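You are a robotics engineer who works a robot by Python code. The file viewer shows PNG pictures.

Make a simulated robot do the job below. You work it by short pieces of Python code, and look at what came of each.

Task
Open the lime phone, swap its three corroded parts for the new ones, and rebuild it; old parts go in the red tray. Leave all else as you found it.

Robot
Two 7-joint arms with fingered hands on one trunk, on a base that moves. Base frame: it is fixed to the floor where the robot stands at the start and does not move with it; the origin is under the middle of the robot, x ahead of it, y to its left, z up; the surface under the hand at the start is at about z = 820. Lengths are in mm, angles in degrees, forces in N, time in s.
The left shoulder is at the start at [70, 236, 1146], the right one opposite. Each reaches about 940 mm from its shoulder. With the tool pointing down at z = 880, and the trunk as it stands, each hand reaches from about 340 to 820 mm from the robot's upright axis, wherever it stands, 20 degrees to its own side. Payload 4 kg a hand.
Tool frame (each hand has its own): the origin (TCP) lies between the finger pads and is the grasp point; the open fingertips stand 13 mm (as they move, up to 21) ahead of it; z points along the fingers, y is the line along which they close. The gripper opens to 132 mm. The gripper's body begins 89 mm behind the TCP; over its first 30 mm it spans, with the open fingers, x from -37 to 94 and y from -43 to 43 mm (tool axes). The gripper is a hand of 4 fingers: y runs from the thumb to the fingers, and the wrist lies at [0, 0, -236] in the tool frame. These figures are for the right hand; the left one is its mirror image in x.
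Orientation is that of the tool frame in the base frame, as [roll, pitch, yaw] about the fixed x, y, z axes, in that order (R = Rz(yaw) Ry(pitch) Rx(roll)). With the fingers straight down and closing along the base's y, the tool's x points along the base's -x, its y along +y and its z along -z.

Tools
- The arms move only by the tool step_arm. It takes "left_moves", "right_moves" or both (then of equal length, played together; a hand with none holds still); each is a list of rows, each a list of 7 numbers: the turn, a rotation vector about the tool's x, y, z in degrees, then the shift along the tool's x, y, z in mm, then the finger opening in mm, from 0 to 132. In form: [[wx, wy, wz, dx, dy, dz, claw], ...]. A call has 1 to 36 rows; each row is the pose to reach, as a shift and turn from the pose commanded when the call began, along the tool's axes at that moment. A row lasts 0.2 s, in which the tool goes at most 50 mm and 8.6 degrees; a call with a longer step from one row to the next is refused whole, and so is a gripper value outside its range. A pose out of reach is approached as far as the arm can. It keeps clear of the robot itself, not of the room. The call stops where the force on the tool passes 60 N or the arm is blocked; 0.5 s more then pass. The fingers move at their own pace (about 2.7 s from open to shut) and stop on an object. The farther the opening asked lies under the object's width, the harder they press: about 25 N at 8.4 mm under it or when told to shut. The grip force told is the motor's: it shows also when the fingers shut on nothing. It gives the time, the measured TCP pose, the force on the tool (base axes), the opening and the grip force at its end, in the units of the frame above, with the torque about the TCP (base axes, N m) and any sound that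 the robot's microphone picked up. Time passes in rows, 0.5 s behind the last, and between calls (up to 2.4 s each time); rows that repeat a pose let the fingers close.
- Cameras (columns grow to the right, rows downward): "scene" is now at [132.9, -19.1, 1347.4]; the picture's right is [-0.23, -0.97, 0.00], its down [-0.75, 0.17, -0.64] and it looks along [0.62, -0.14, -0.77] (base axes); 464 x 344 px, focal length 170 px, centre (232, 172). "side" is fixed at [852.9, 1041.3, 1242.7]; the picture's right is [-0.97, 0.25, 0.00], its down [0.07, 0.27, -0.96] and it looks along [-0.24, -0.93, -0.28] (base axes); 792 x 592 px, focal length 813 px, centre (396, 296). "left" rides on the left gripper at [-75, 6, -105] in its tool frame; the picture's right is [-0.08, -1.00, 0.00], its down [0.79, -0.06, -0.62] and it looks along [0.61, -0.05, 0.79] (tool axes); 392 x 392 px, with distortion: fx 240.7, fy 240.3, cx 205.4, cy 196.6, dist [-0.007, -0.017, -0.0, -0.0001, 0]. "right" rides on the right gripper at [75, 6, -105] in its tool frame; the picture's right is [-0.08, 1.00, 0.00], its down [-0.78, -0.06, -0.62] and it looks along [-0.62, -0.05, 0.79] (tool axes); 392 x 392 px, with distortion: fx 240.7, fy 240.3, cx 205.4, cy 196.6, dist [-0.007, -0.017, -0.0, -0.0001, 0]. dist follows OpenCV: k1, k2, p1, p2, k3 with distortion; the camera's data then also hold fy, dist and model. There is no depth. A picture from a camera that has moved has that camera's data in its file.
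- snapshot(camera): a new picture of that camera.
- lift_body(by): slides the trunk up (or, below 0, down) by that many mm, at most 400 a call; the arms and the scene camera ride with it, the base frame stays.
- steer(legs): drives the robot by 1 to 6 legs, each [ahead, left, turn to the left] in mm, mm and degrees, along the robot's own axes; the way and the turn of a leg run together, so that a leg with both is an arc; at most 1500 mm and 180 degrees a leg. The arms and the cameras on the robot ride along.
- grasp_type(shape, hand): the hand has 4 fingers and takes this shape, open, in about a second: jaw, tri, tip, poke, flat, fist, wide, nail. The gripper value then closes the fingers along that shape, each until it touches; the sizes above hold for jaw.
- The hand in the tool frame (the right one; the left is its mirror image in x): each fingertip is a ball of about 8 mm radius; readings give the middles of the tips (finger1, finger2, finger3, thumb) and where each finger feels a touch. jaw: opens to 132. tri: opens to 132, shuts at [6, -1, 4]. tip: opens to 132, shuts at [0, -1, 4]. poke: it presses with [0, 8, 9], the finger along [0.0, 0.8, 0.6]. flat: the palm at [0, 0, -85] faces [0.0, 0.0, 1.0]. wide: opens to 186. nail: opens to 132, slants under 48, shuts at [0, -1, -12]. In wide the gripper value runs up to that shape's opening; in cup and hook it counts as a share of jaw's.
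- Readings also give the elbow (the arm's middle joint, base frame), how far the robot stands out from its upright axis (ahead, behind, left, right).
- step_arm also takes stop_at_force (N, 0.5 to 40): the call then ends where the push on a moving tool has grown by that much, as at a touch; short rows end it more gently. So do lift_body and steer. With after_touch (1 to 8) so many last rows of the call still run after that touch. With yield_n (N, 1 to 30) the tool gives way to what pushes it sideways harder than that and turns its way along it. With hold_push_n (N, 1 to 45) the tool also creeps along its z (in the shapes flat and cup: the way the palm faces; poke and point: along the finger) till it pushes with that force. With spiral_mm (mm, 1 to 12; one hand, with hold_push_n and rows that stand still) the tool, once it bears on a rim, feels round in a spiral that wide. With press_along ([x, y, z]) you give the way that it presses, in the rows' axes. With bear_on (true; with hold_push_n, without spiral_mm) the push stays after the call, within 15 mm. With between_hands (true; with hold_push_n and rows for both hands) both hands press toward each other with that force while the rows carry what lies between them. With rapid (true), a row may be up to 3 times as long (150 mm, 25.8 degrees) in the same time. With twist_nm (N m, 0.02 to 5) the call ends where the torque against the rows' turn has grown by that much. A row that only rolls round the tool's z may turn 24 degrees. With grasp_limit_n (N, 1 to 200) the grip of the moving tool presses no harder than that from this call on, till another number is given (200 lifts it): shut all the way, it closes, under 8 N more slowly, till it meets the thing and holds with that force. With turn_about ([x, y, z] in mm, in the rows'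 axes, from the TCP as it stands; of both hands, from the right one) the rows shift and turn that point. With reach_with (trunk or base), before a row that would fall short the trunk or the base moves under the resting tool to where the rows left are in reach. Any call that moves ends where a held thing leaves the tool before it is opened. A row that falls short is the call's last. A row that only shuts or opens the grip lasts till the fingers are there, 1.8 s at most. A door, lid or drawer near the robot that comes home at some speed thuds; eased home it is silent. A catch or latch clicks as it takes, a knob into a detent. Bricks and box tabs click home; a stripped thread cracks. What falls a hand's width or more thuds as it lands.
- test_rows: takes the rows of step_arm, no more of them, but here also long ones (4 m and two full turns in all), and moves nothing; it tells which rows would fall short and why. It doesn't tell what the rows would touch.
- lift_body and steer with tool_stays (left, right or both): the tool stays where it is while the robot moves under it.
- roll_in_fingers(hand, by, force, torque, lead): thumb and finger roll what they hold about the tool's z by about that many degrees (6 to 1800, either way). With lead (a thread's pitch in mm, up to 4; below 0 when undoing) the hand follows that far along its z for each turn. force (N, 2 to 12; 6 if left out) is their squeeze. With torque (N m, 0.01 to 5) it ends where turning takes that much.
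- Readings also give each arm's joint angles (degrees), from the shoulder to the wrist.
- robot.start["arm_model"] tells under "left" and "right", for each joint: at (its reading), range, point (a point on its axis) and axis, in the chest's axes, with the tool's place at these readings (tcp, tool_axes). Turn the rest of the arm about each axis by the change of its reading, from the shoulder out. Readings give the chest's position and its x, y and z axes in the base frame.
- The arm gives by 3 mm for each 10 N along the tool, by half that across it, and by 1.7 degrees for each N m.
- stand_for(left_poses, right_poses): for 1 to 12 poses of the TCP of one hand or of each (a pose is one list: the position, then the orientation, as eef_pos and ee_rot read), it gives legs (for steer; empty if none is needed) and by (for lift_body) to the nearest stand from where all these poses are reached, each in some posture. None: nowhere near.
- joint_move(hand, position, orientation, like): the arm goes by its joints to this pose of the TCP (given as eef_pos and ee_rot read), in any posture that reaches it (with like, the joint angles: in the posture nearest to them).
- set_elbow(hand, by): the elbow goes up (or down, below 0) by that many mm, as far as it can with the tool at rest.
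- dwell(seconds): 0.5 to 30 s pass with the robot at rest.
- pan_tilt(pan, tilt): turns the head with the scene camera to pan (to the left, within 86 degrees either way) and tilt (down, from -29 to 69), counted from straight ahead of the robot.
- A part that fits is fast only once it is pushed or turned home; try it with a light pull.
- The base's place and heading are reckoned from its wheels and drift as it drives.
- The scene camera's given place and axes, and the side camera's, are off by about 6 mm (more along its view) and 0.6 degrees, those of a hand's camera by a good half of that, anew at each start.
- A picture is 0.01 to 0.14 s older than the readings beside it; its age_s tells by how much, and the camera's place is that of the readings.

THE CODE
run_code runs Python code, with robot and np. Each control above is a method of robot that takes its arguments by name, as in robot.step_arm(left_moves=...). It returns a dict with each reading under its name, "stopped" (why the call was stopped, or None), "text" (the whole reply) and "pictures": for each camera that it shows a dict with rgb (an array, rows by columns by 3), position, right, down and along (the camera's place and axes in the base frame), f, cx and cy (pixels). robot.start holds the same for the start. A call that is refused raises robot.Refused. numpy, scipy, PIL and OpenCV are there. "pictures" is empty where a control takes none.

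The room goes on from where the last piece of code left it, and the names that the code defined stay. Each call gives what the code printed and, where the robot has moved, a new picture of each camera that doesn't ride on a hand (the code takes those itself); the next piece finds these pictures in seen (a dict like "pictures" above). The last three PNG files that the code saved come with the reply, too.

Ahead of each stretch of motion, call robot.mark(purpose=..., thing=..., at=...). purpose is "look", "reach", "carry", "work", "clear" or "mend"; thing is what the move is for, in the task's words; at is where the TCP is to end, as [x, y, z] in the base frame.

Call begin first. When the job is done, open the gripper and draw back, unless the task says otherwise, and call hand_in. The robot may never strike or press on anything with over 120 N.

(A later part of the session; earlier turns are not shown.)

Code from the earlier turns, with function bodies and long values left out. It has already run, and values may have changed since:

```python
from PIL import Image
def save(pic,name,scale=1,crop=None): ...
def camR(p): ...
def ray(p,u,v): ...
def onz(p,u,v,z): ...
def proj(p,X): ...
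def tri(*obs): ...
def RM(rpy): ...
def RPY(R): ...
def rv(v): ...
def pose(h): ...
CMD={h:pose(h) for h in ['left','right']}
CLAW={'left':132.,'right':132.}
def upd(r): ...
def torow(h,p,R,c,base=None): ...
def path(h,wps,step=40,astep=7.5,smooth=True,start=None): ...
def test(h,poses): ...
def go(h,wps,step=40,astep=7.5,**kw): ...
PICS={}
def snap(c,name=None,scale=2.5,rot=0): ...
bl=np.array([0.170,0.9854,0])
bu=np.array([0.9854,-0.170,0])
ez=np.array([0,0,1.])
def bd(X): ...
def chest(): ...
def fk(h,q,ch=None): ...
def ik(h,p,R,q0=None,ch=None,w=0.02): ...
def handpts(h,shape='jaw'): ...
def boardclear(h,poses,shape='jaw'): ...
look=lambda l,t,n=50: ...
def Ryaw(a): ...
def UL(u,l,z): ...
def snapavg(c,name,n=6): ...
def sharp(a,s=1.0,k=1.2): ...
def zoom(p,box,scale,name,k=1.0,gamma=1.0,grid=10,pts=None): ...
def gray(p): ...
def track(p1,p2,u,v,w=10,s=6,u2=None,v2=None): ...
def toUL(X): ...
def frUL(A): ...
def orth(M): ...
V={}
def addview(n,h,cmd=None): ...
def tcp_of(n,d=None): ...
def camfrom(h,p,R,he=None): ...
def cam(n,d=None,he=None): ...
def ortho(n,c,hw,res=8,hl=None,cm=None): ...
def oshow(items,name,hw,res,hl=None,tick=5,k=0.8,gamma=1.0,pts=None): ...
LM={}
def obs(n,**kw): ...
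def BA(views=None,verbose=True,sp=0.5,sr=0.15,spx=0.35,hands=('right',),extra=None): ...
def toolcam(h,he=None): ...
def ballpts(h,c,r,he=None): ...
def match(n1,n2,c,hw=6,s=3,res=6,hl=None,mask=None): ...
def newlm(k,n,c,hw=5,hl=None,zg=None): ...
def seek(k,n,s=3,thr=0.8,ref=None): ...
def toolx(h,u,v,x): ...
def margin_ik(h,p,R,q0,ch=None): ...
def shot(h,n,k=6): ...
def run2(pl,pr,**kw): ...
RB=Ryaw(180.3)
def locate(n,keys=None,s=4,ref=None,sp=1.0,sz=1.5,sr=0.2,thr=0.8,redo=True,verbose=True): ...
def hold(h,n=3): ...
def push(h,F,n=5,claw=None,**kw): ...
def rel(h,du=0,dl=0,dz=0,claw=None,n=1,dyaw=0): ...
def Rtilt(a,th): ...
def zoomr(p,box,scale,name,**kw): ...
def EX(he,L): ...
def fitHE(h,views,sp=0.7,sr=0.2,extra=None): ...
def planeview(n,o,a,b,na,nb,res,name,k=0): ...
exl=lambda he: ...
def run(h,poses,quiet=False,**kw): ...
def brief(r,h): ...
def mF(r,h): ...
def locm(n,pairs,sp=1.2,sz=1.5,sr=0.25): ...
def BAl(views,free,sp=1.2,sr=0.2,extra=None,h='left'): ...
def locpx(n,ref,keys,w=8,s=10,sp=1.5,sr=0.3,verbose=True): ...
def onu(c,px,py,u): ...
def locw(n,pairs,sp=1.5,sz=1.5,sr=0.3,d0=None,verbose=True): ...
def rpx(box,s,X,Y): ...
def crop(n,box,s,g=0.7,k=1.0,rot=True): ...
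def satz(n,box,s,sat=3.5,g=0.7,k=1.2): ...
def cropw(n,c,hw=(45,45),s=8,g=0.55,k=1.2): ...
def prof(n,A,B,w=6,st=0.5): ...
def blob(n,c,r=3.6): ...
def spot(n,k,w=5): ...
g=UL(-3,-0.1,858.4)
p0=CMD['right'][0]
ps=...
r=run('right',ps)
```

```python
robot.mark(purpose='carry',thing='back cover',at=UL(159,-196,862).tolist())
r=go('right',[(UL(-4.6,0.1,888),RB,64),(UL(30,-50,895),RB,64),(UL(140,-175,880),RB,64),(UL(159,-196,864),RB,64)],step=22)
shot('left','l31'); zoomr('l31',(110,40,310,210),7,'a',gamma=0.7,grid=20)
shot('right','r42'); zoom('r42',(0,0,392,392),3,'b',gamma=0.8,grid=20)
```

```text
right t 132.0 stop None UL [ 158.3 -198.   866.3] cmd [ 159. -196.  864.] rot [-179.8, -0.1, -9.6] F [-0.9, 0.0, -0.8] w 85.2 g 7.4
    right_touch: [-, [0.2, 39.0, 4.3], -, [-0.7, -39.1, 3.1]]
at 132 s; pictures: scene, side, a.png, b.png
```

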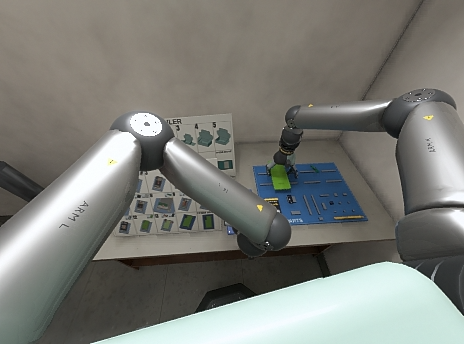

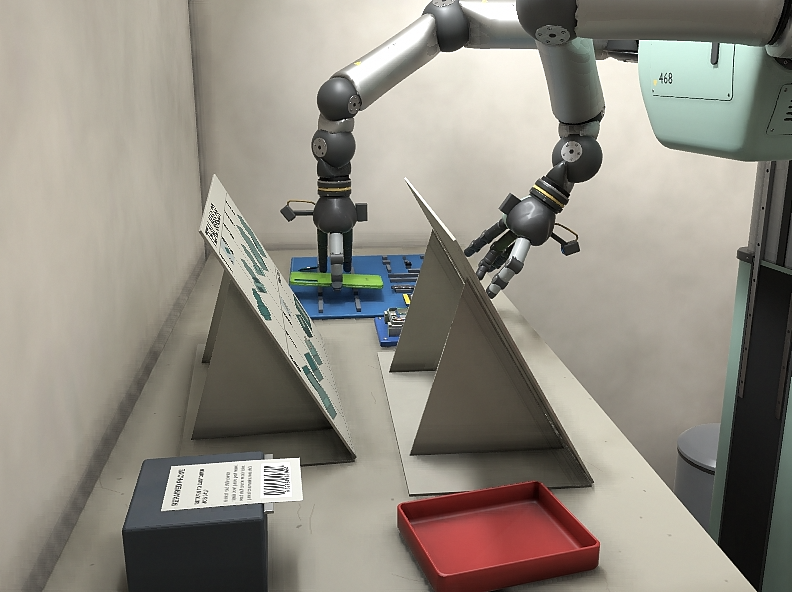

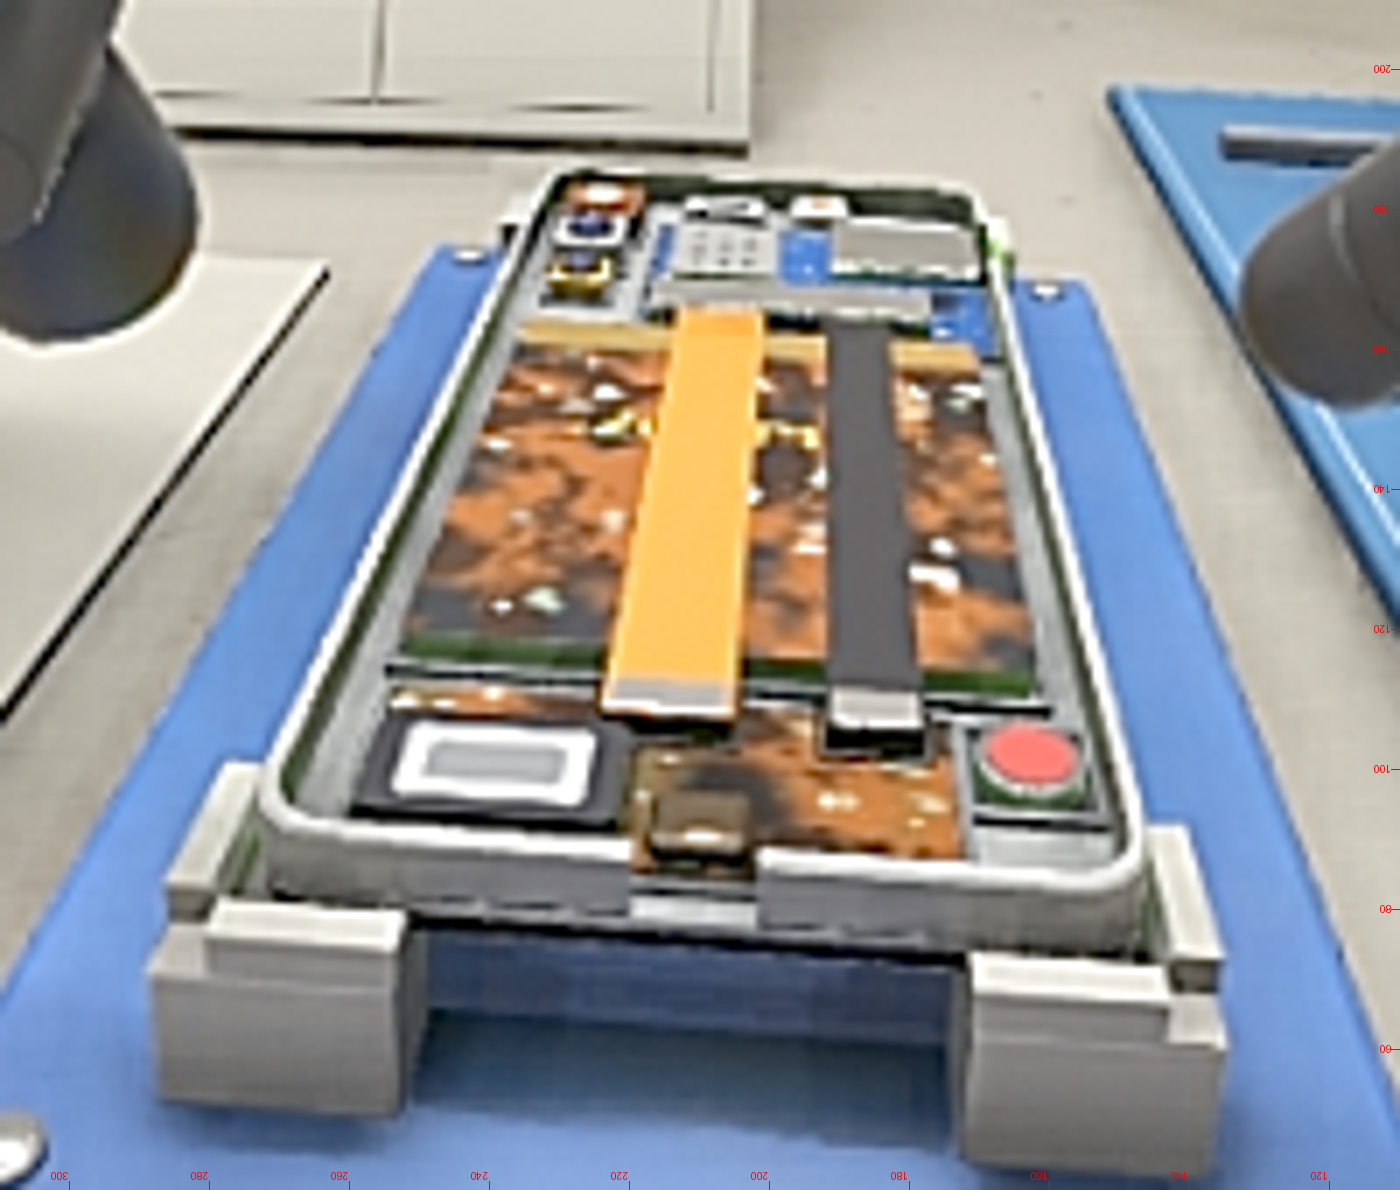

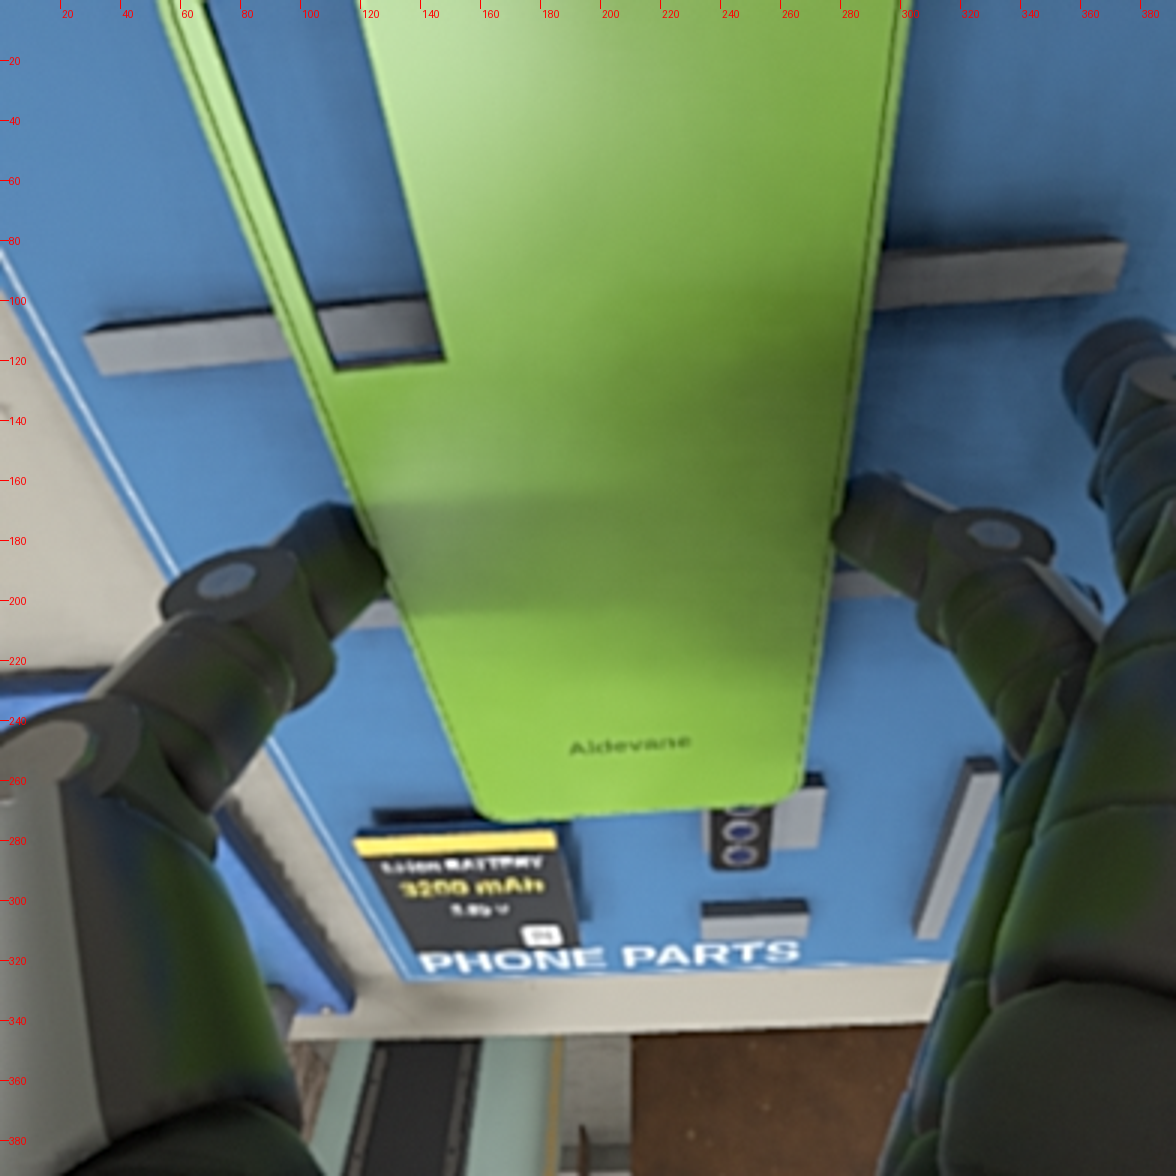

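```python
for nm,px in (('bar1 far L top',(28.5,110.5)),('bar1 far L bot',(34,125)),('bar2 far R top',(375.5,81)),('bar2 far R bot',(371.5,97)),('near bar',(130,200.5)),('near bar',(130,209))): print(nm,toUL(onz(cam('r42'),*px,835)).round(1))
robot.mark(purpose='carry',thing='back cover',at=UL(159,-196,842.4).tolist())
ps=[(UL(159,-196,z),RB,64) for z in (858,851,846.5,844.5,843.2,842.4,842.4,842.4)]
r=run('right',ps)
shot('right','r43',k=4); zoom('r43',(0,0,392,392),3,'b',gamma=0.8,grid=20)
S=np.mean([robot.snapshot(camera='side')['pictures']['side']['rgb'].astype(float) for i in range(4)],0); PICS['S2']={'rgb':S}
Image.fromarray(crop('S2',(280,265,400,325),10,g=0.8,rot=False)).save('c.png')
```

```text
bar1 far L top [ 193.1 -105.5  835. ]
bar1 far L bot [ 185.1 -104.4  835. ]
bar2 far R top [ 193.9 -284.4  835. ]
bar2 far R bot [ 186.2 -284.9  835. ]
near bar [ 128.3 -143.4  835. ]
near bar [ 120.8 -141.3  835. ]
right t 133.7 stop None UL [ 157.  -196.8  845.9] cmd [ 159.  -196.   842.4] rot [-179.9, -0.1, -9.7] F [0.0, -1.2, -0.3] w 85.2 g 7.0
    left_mean force: [-0.14, -0.06, 0.13] | right_mean force: [0.03, 0.05, 0.45] | right_touch: [[24.9, 77.2, 11.5], [0.0, 38.4, 4.9], -, [0.4, -39.6, 3.6]]
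at 134 s; pictures: scene, side, b.png, c.png
```

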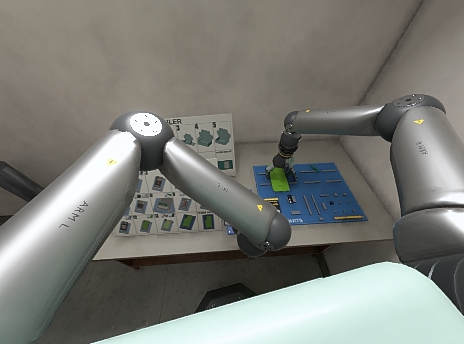

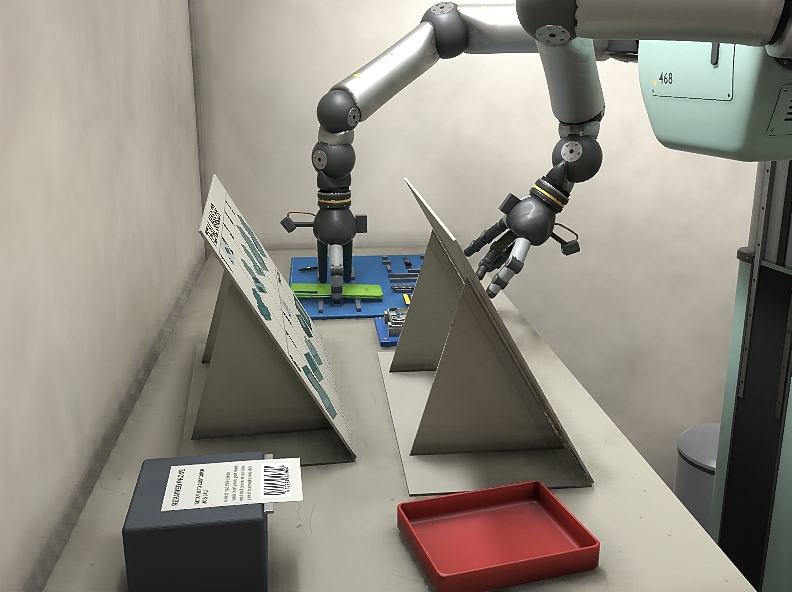

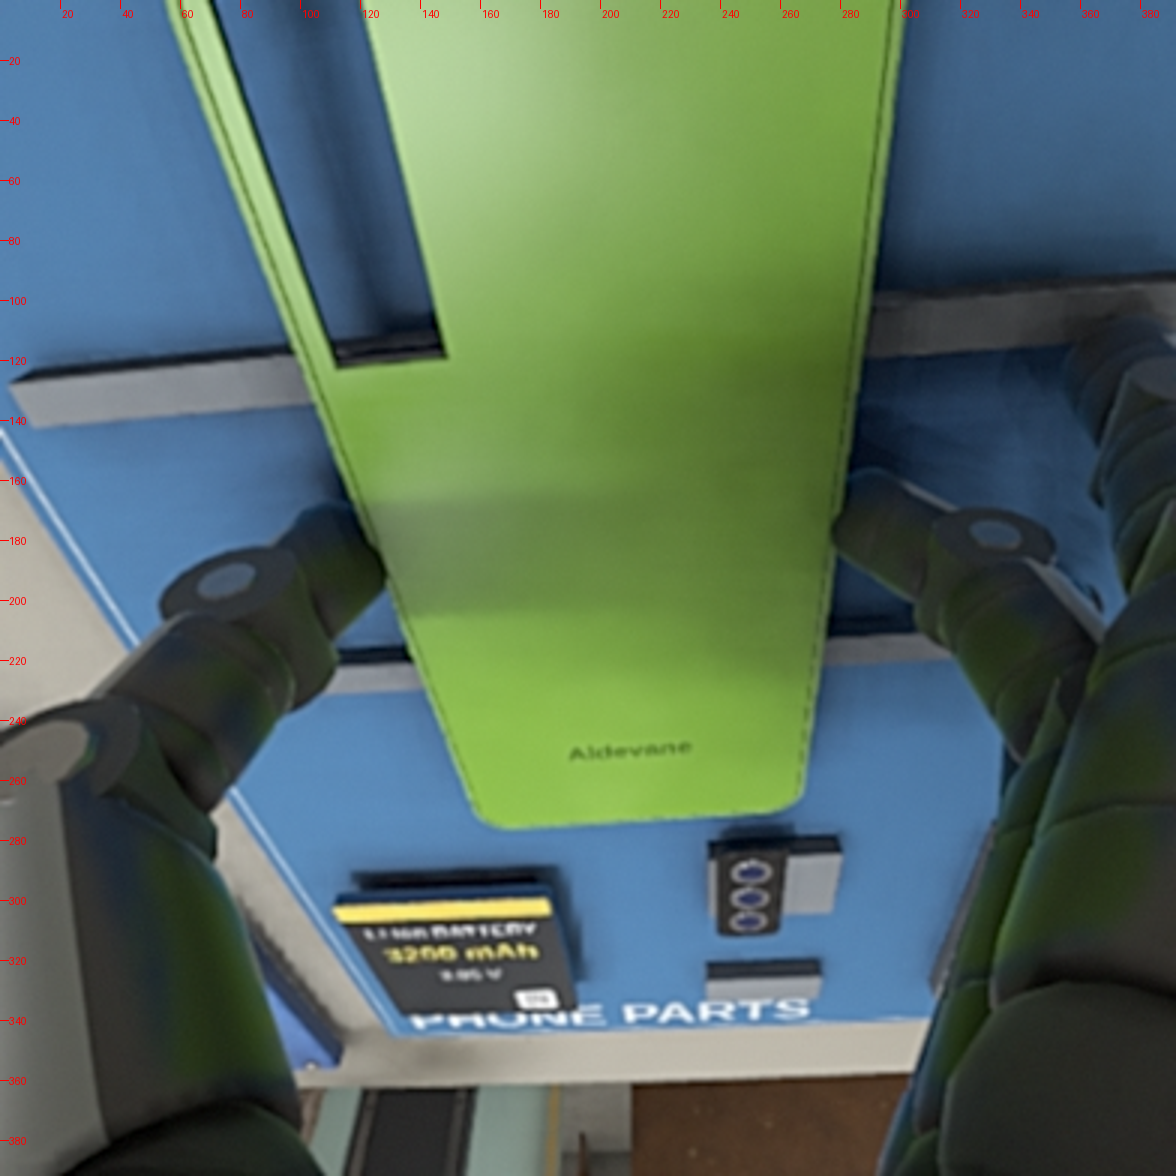

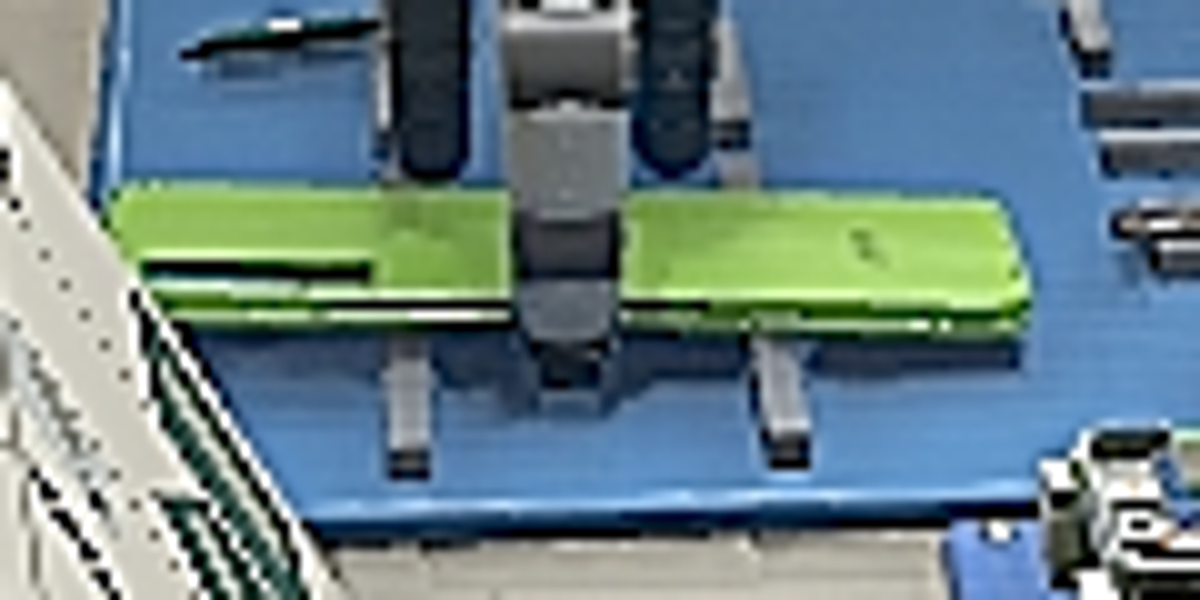

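```python
robot.mark(purpose='clear',thing='back cover',at=UL(159,-196,875).tolist())
p0=CMD['right'][0]; BACKSET=p0.copy()
r=run('right',[(p0-ez*0.5,RB,80),(p0-ez*0.5,RB,92),(p0-ez*0.5,RB,96),(p0+ez*4,RB,100),(p0+ez*16,RB,110),(p0+ez*28,RB,120)])
shot('right','r44',k=6); zoom('r44',(0,0,392,392),3,'a',gamma=0.8,grid=20)
r=upd(robot.grasp_type(shape='nail',hand='right')); CLAW['right']=132; print(r['right_width'])
robot.mark(purpose='reach',thing='bracket over the flex connectors',at=UL(34,-4,882).tolist())
r=go('right',[(UL(110,-130,895),RB,70),(UL(45,-20,892),RB,44),(UL(34,-4,882),RB,44)],step=32)
shot('right','r45',k=10); zoom('r45',(0,0,392,392),3,'b',gamma=0.8,grid=20)
shot('left','l32',k=8); zoomr('l32',(100,40,320,260),6,'c',gamma=0.7,grid=20)
```

```text
right t 136.0 stop None UL [ 158.3 -196.5  873.5] cmd [ 159.  -196.   870.4] rot [-179.9, -0.2, -9.7] F [-0.1, -0.7, 1.3] w 119.3 g 0.0
132.1
right t 139.2 stop None UL [ 32.4  -5.3 885.3] cmd [ 34.  -4. 882.] rot [-179.9, -0.1, -9.7] F [-0.3, 0.3, -0.8] w 46.7 g 3.2
at 139 s; pictures: scene, side, a.png, b.png, c.png
```

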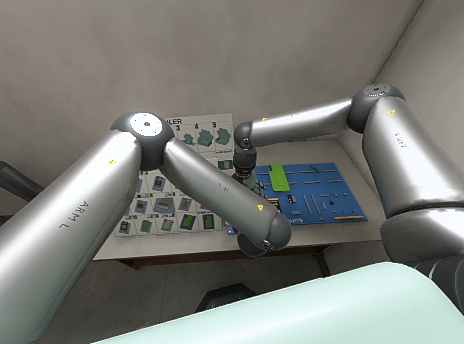

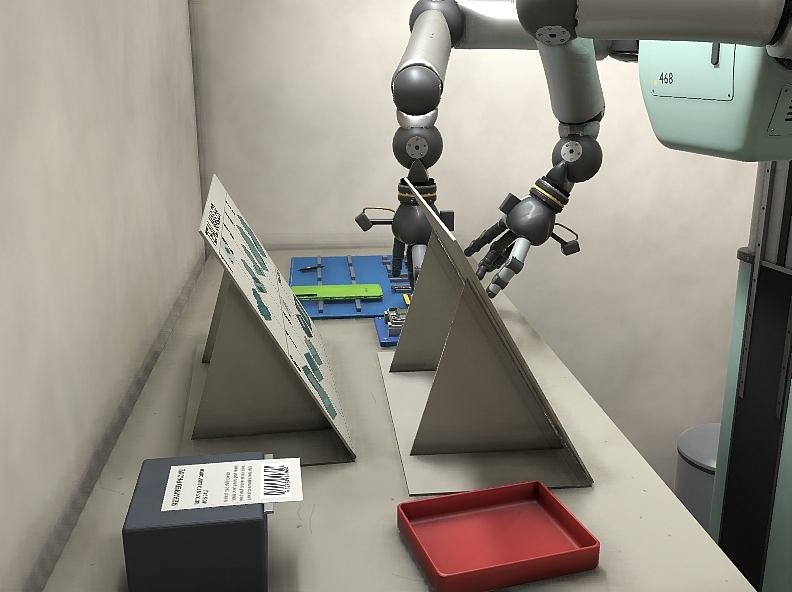

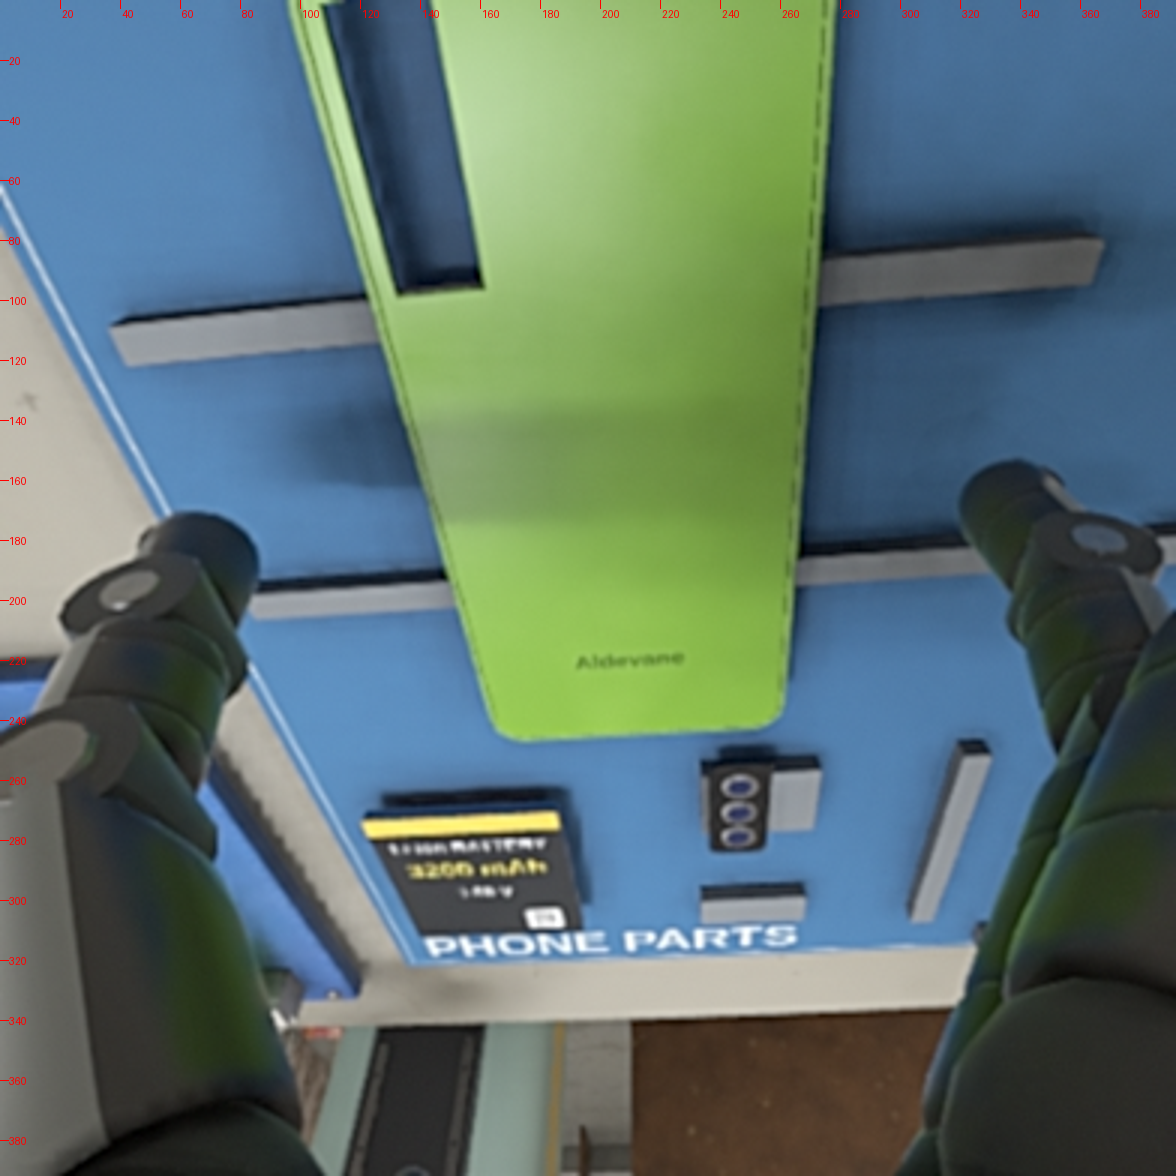

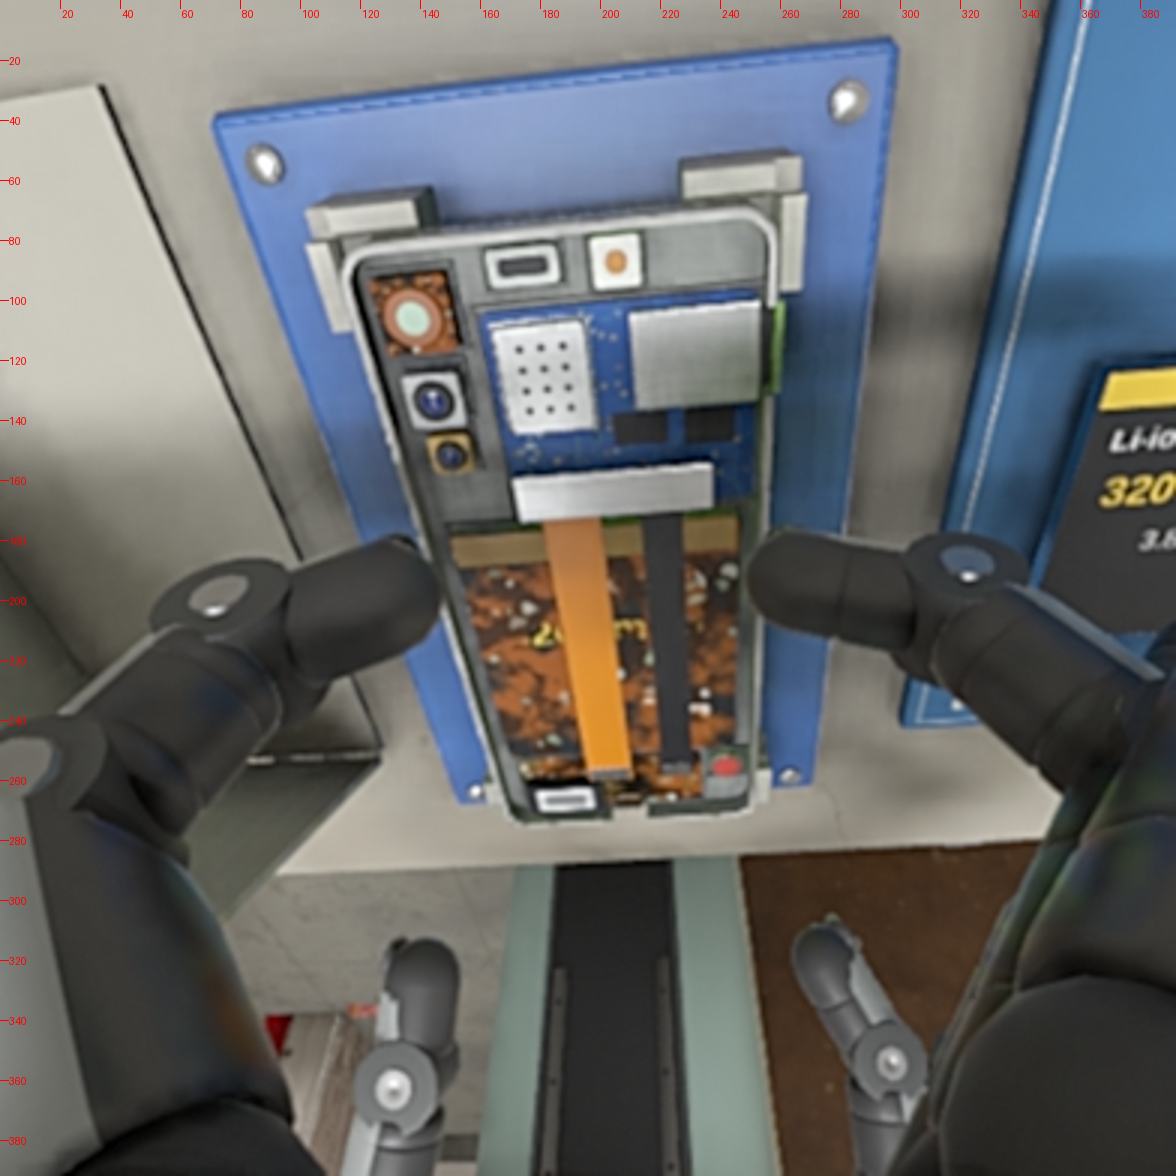

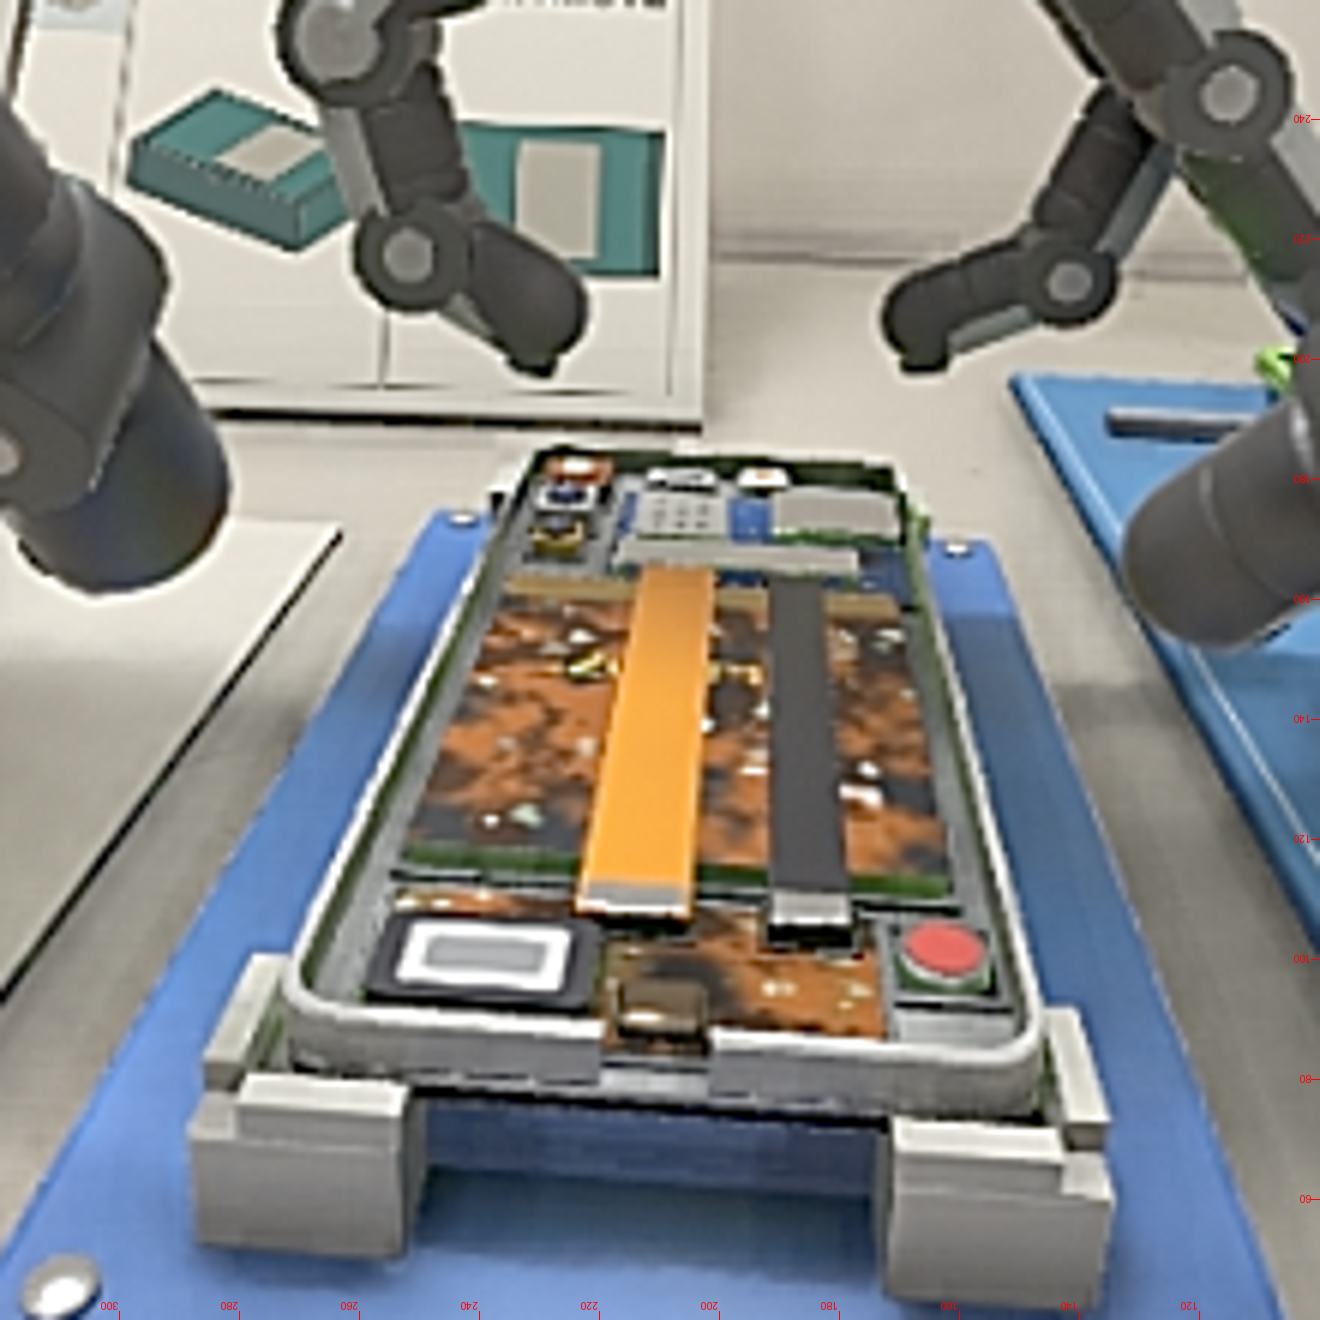

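```python
locate('r45',['sTL','sTR'],ref='r30',thr=0.7)
print(V['r45']['obs'])
pts=[spot('r45',k) for k in ('sTL','sTR','sBL','sBR')]
zoom('r45',(140,215,280,285),10,'a',gamma=0.7,grid=10,pts=pts)
zoom('r45',(100,60,280,200),8,'b',gamma=0.7,grid=10,pts=pts)
V['l32']['d']=V['l27']['d'].copy()
pts=[spot('l32',k) for k in ('sTL','sTR','sBL','sBR','pA','pB','pC','pD')]
zoomr('l32',(100,20,325,190),6,'c',gamma=0.7,grid=10,pts=pts)
```

```text
r45 UL [ 34.49  -4.71 883.85] cmd [ 34.  -4. 882.] drot [-0.04 -0.04 -0.18] res {'sTL': 0.1, 'sTR': 0.1}
{'sTL': array([88.52, 54.73]), 'sTR': array([282.74,  33.81])}
at 139 s; pictures: a.png, b.png, c.png
```

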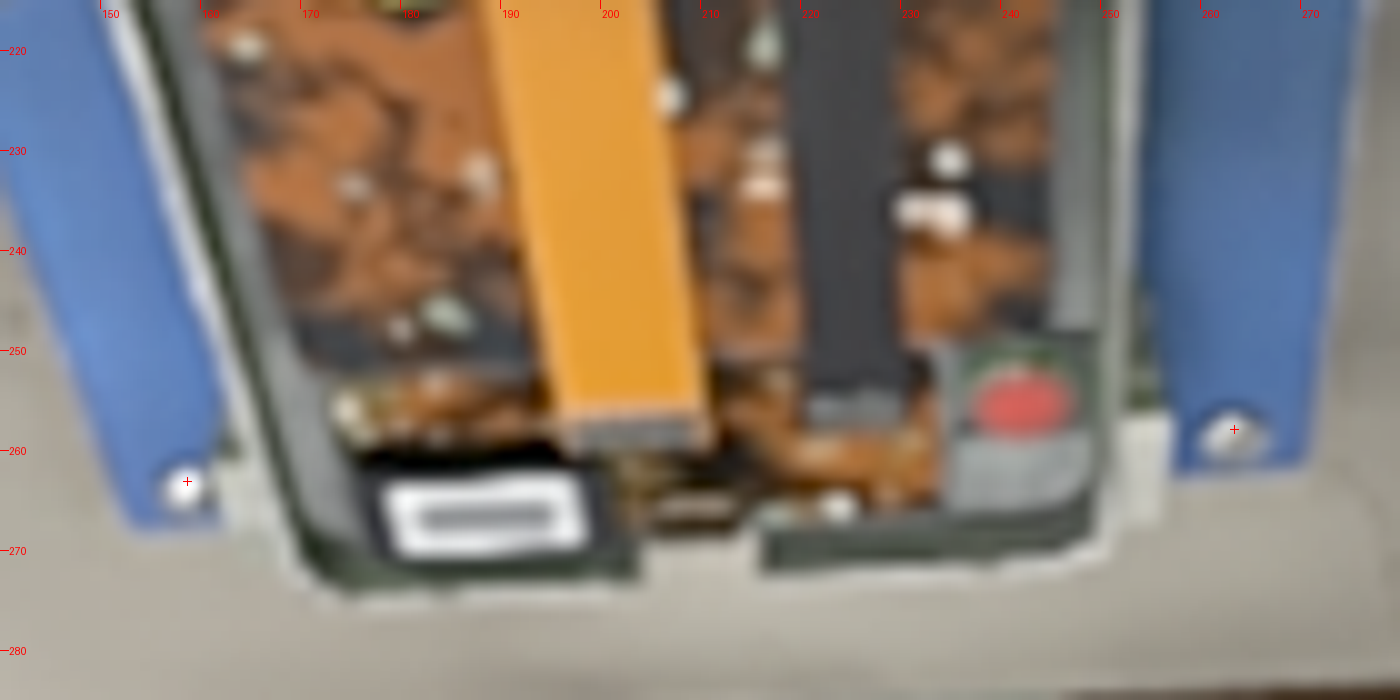

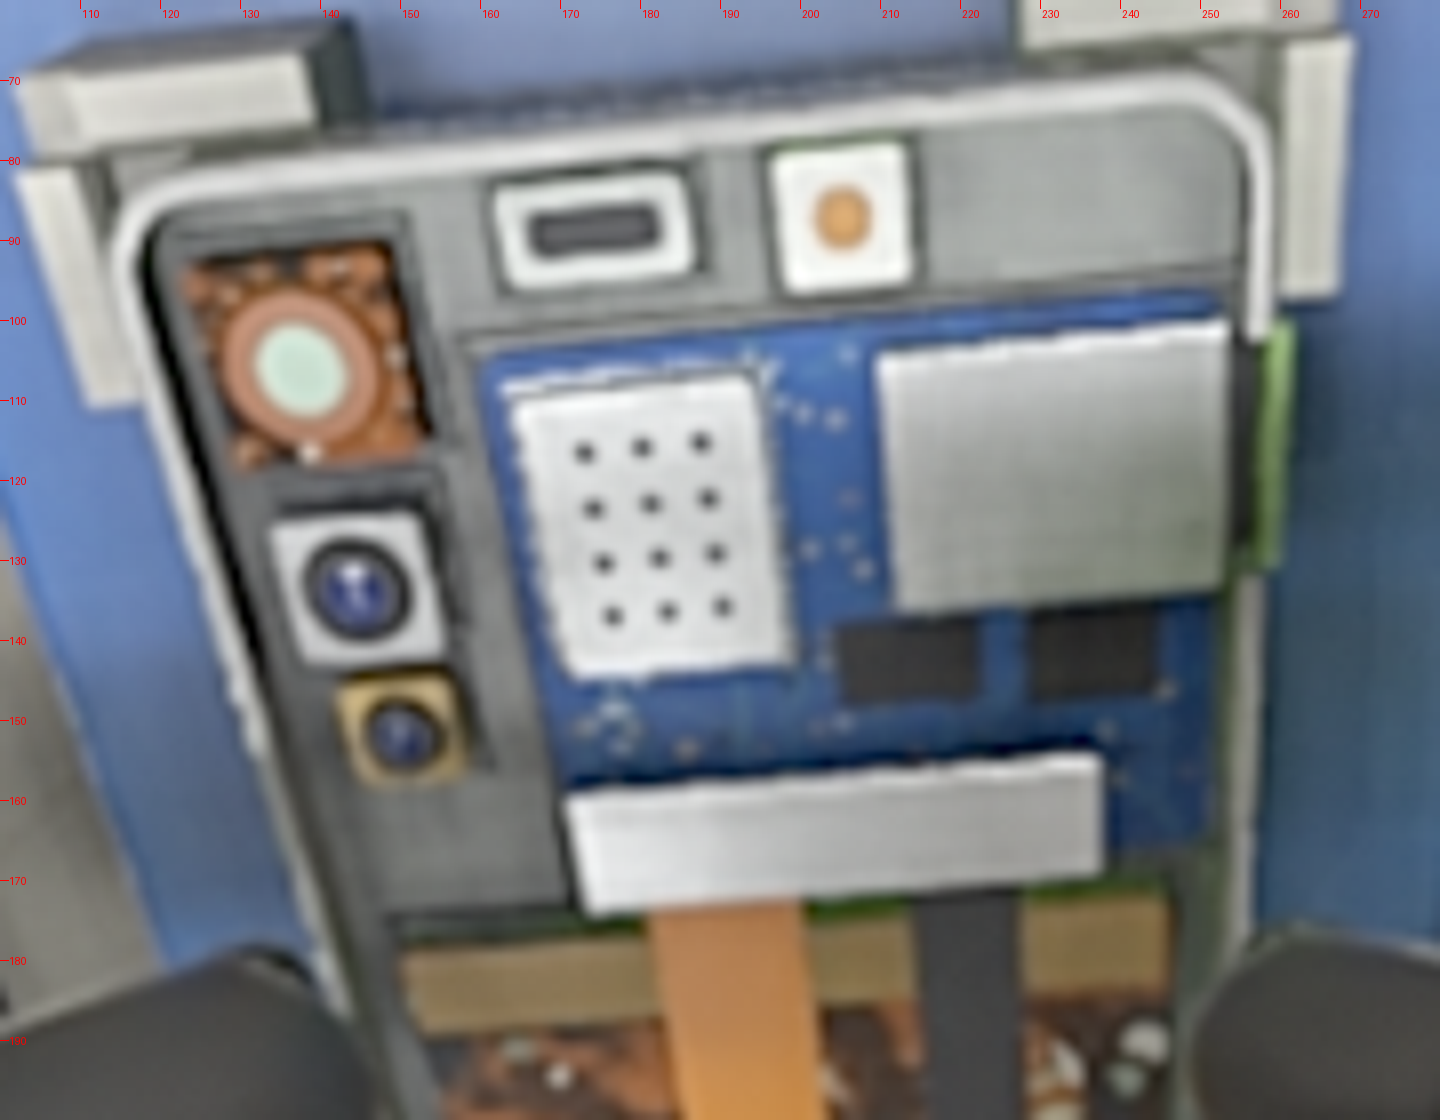

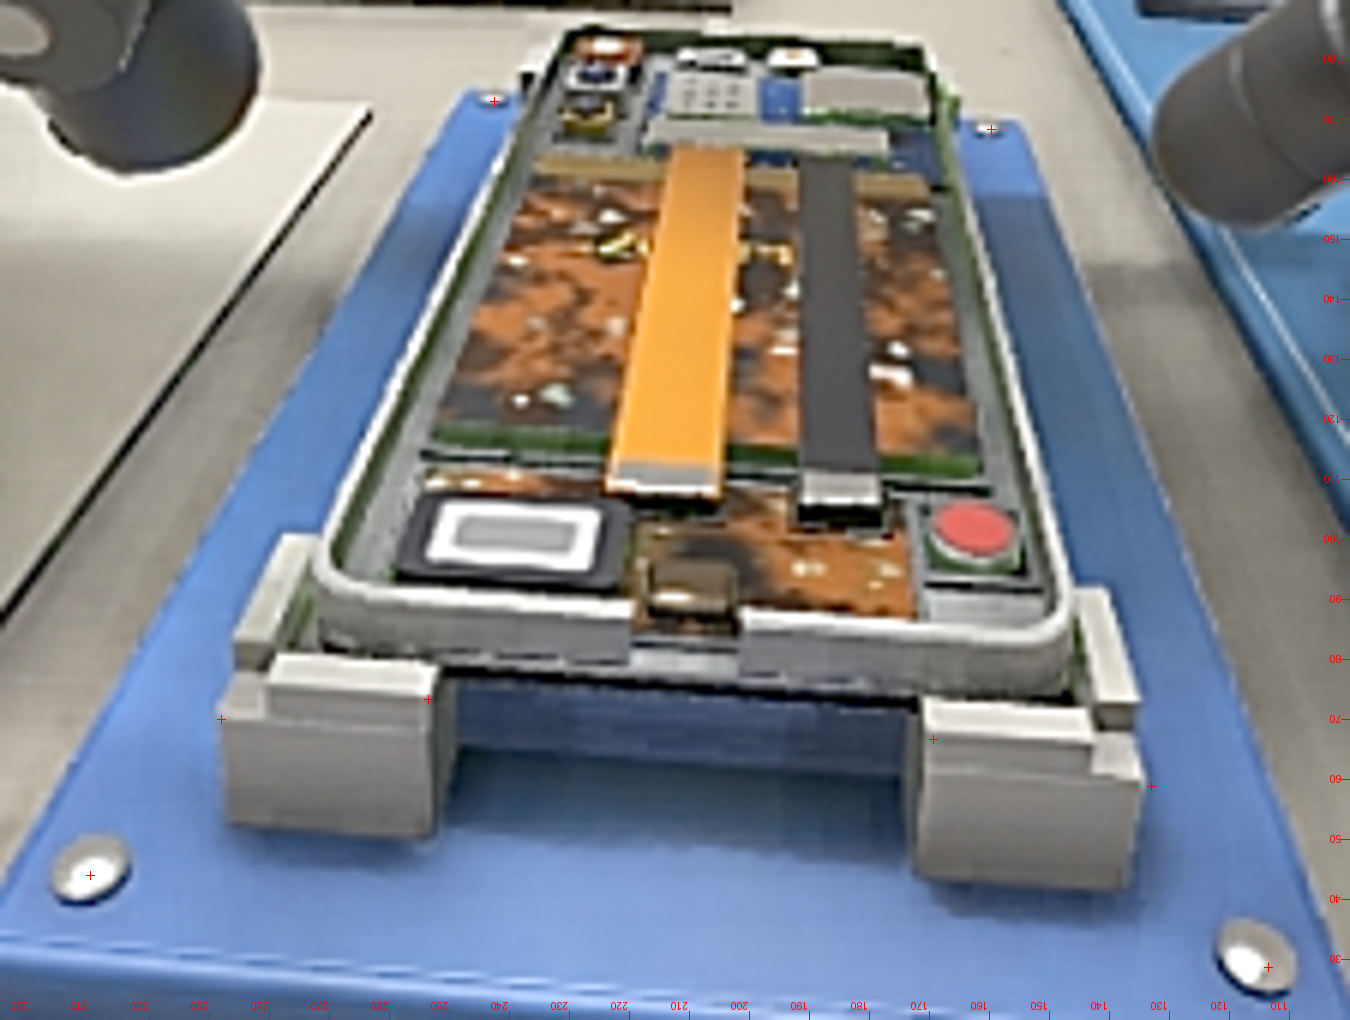

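```python
b32=(100,20,325,190); L32=lambda X,Y: rpx(b32,6,X,Y)
locw('l32',[(L32(91,870),LM['sBL']),(L32(1256,958),LM['sBR']),(L32(492,101),LM['sTL']),(L32(988,130),LM['sTR'])],sr=0.5)
locw('r45',[((88.52,54.73),LM['sTL']),((282.74,33.81),LM['sTR']),((158.7,263.6),LM['sBL']),((263.3,258.6),LM['sBR'])],sr=0.5)
F={'brk NL':((172.9,174.3),(644,138)),'brk NR':((237.9,168.9),(888,151)),'orange NL':((195.6,260.3),(607,488)),'orange NR':((210.8,259.5),(722,494)),
'black NL':((220.8,258.2),(801,500)),'black NR':((230.2,257.7),(881,504)),'bat NL':((170.2,252.3),(437,423)),'bat NR':((245,248.3),(978,458)),
'bat FL':((150.3,179.3),(543,155)),'bat FR':((246,171.8),(926,176)),'spk':((188.5,266.5),(513,533)),'motor':((242.1,255.3),(974,527)),
'notch L':((204,274),(634,598)),'notch R':((216,273),(742,605)),'lens':((137.6,106.3),(607,47)),'silver':((144.7,133.5),(600,74)),'frontcam':((205.3,87.2),(792,54)),
'cage NL':((212,136.3),(803,105)),'cage FL':((209.7,104.3),(806,68)),'shield NL':((171.5,144.7),(668,114)),'bat blob':((234.8,231),(900,348)),'bat blob2':((184.6,246.5),(556,394)),'sub blob':((221,259.8),(806,568))}
for k,(a,b) in F.items():
    X,e=tri((cam('r45'),*a),(cam('l32'),*L32(*b))); print('%-10s'%k,toUL(X).round(1),e)
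oshow([('r45',(45,0,853))],'a',40,14,hl=44,tick=5,gamma=0.7)
oshow([('l32',(-62,0,853))],'b',27,16,hl=44,tick=5,gamma=0.7)
```

```text
l32 UL [-78.13  -0.46 906.03] cmd [-77.99   0.   905.  ] drot [ 0.05 -0.03 -0.04] res [0.1 0.1 0.1 0.2]
r45 UL [ 34.32  -4.82 883.6 ] cmd [ 34.  -4. 882.] drot [-0.   -0.23 -0.17] res [0.1 0.1 0.1 0.2]
brk NL     [ 23.   14.8 854.9] [0.15, 0.15]
brk NR     [ 23.7 -25.5 854.8] [0.2, 0.2]
orange NL  [-65.1   9.6 853.7] [0.54, 0.54]
orange NR  [-65.   -3.  853.7] [0.11, 0.11]
black NL   [-64.4 -11.4 853.3] [0.01, 0.01]
black NR   [-64.3 -19.6 853.3] [0.24, 0.24]
bat NL     [-54.4  30.1 852.6] [0.24, 0.24]
bat NR     [-53.9 -31.5 852.5] [0.23, 0.23]
bat FL     [ 18.9  30.6 852.7] [0.06, 0.06]
bat FR     [ 19.8 -31.1 852.6] [0.15, 0.15]
spk        [-73.4  17.3 853.7] [0.1, 0.1]
motor      [-64.4 -29.7 851.3] [0.08, 0.08]
notch L    [-83.    4.3 855.3] [0.13, 0.13]
notch R    [-82.7  -6.1 855. ] [0.2, 0.2]
lens       [ 65.8  26.5 854.5] [0.11, 0.11]
silver     [ 50.8  26.  854.8] [0.31, 0.31]
frontcam   [ 71.9  -9.4 852.9] [0.1, 0.1]
cage NL    [ 45.4 -11.3 853.1] [0.17, 0.17]
cage FL    [ 63.4 -11.5 853.4] [0.45, 0.45]
shield NL  [ 41.5  12.7 851.6] [0.4, 0.4]
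bat blob   [-32.8 -23.7 852.9] [0.16, 0.16]
bat blob2  [-47.7  17.3 852.9] [0.04, 0.04]
sub blob   [-70.9 -11.8 850. ] [0.34, 0.34]
at 139 s; pictures: a.png, b.png
```

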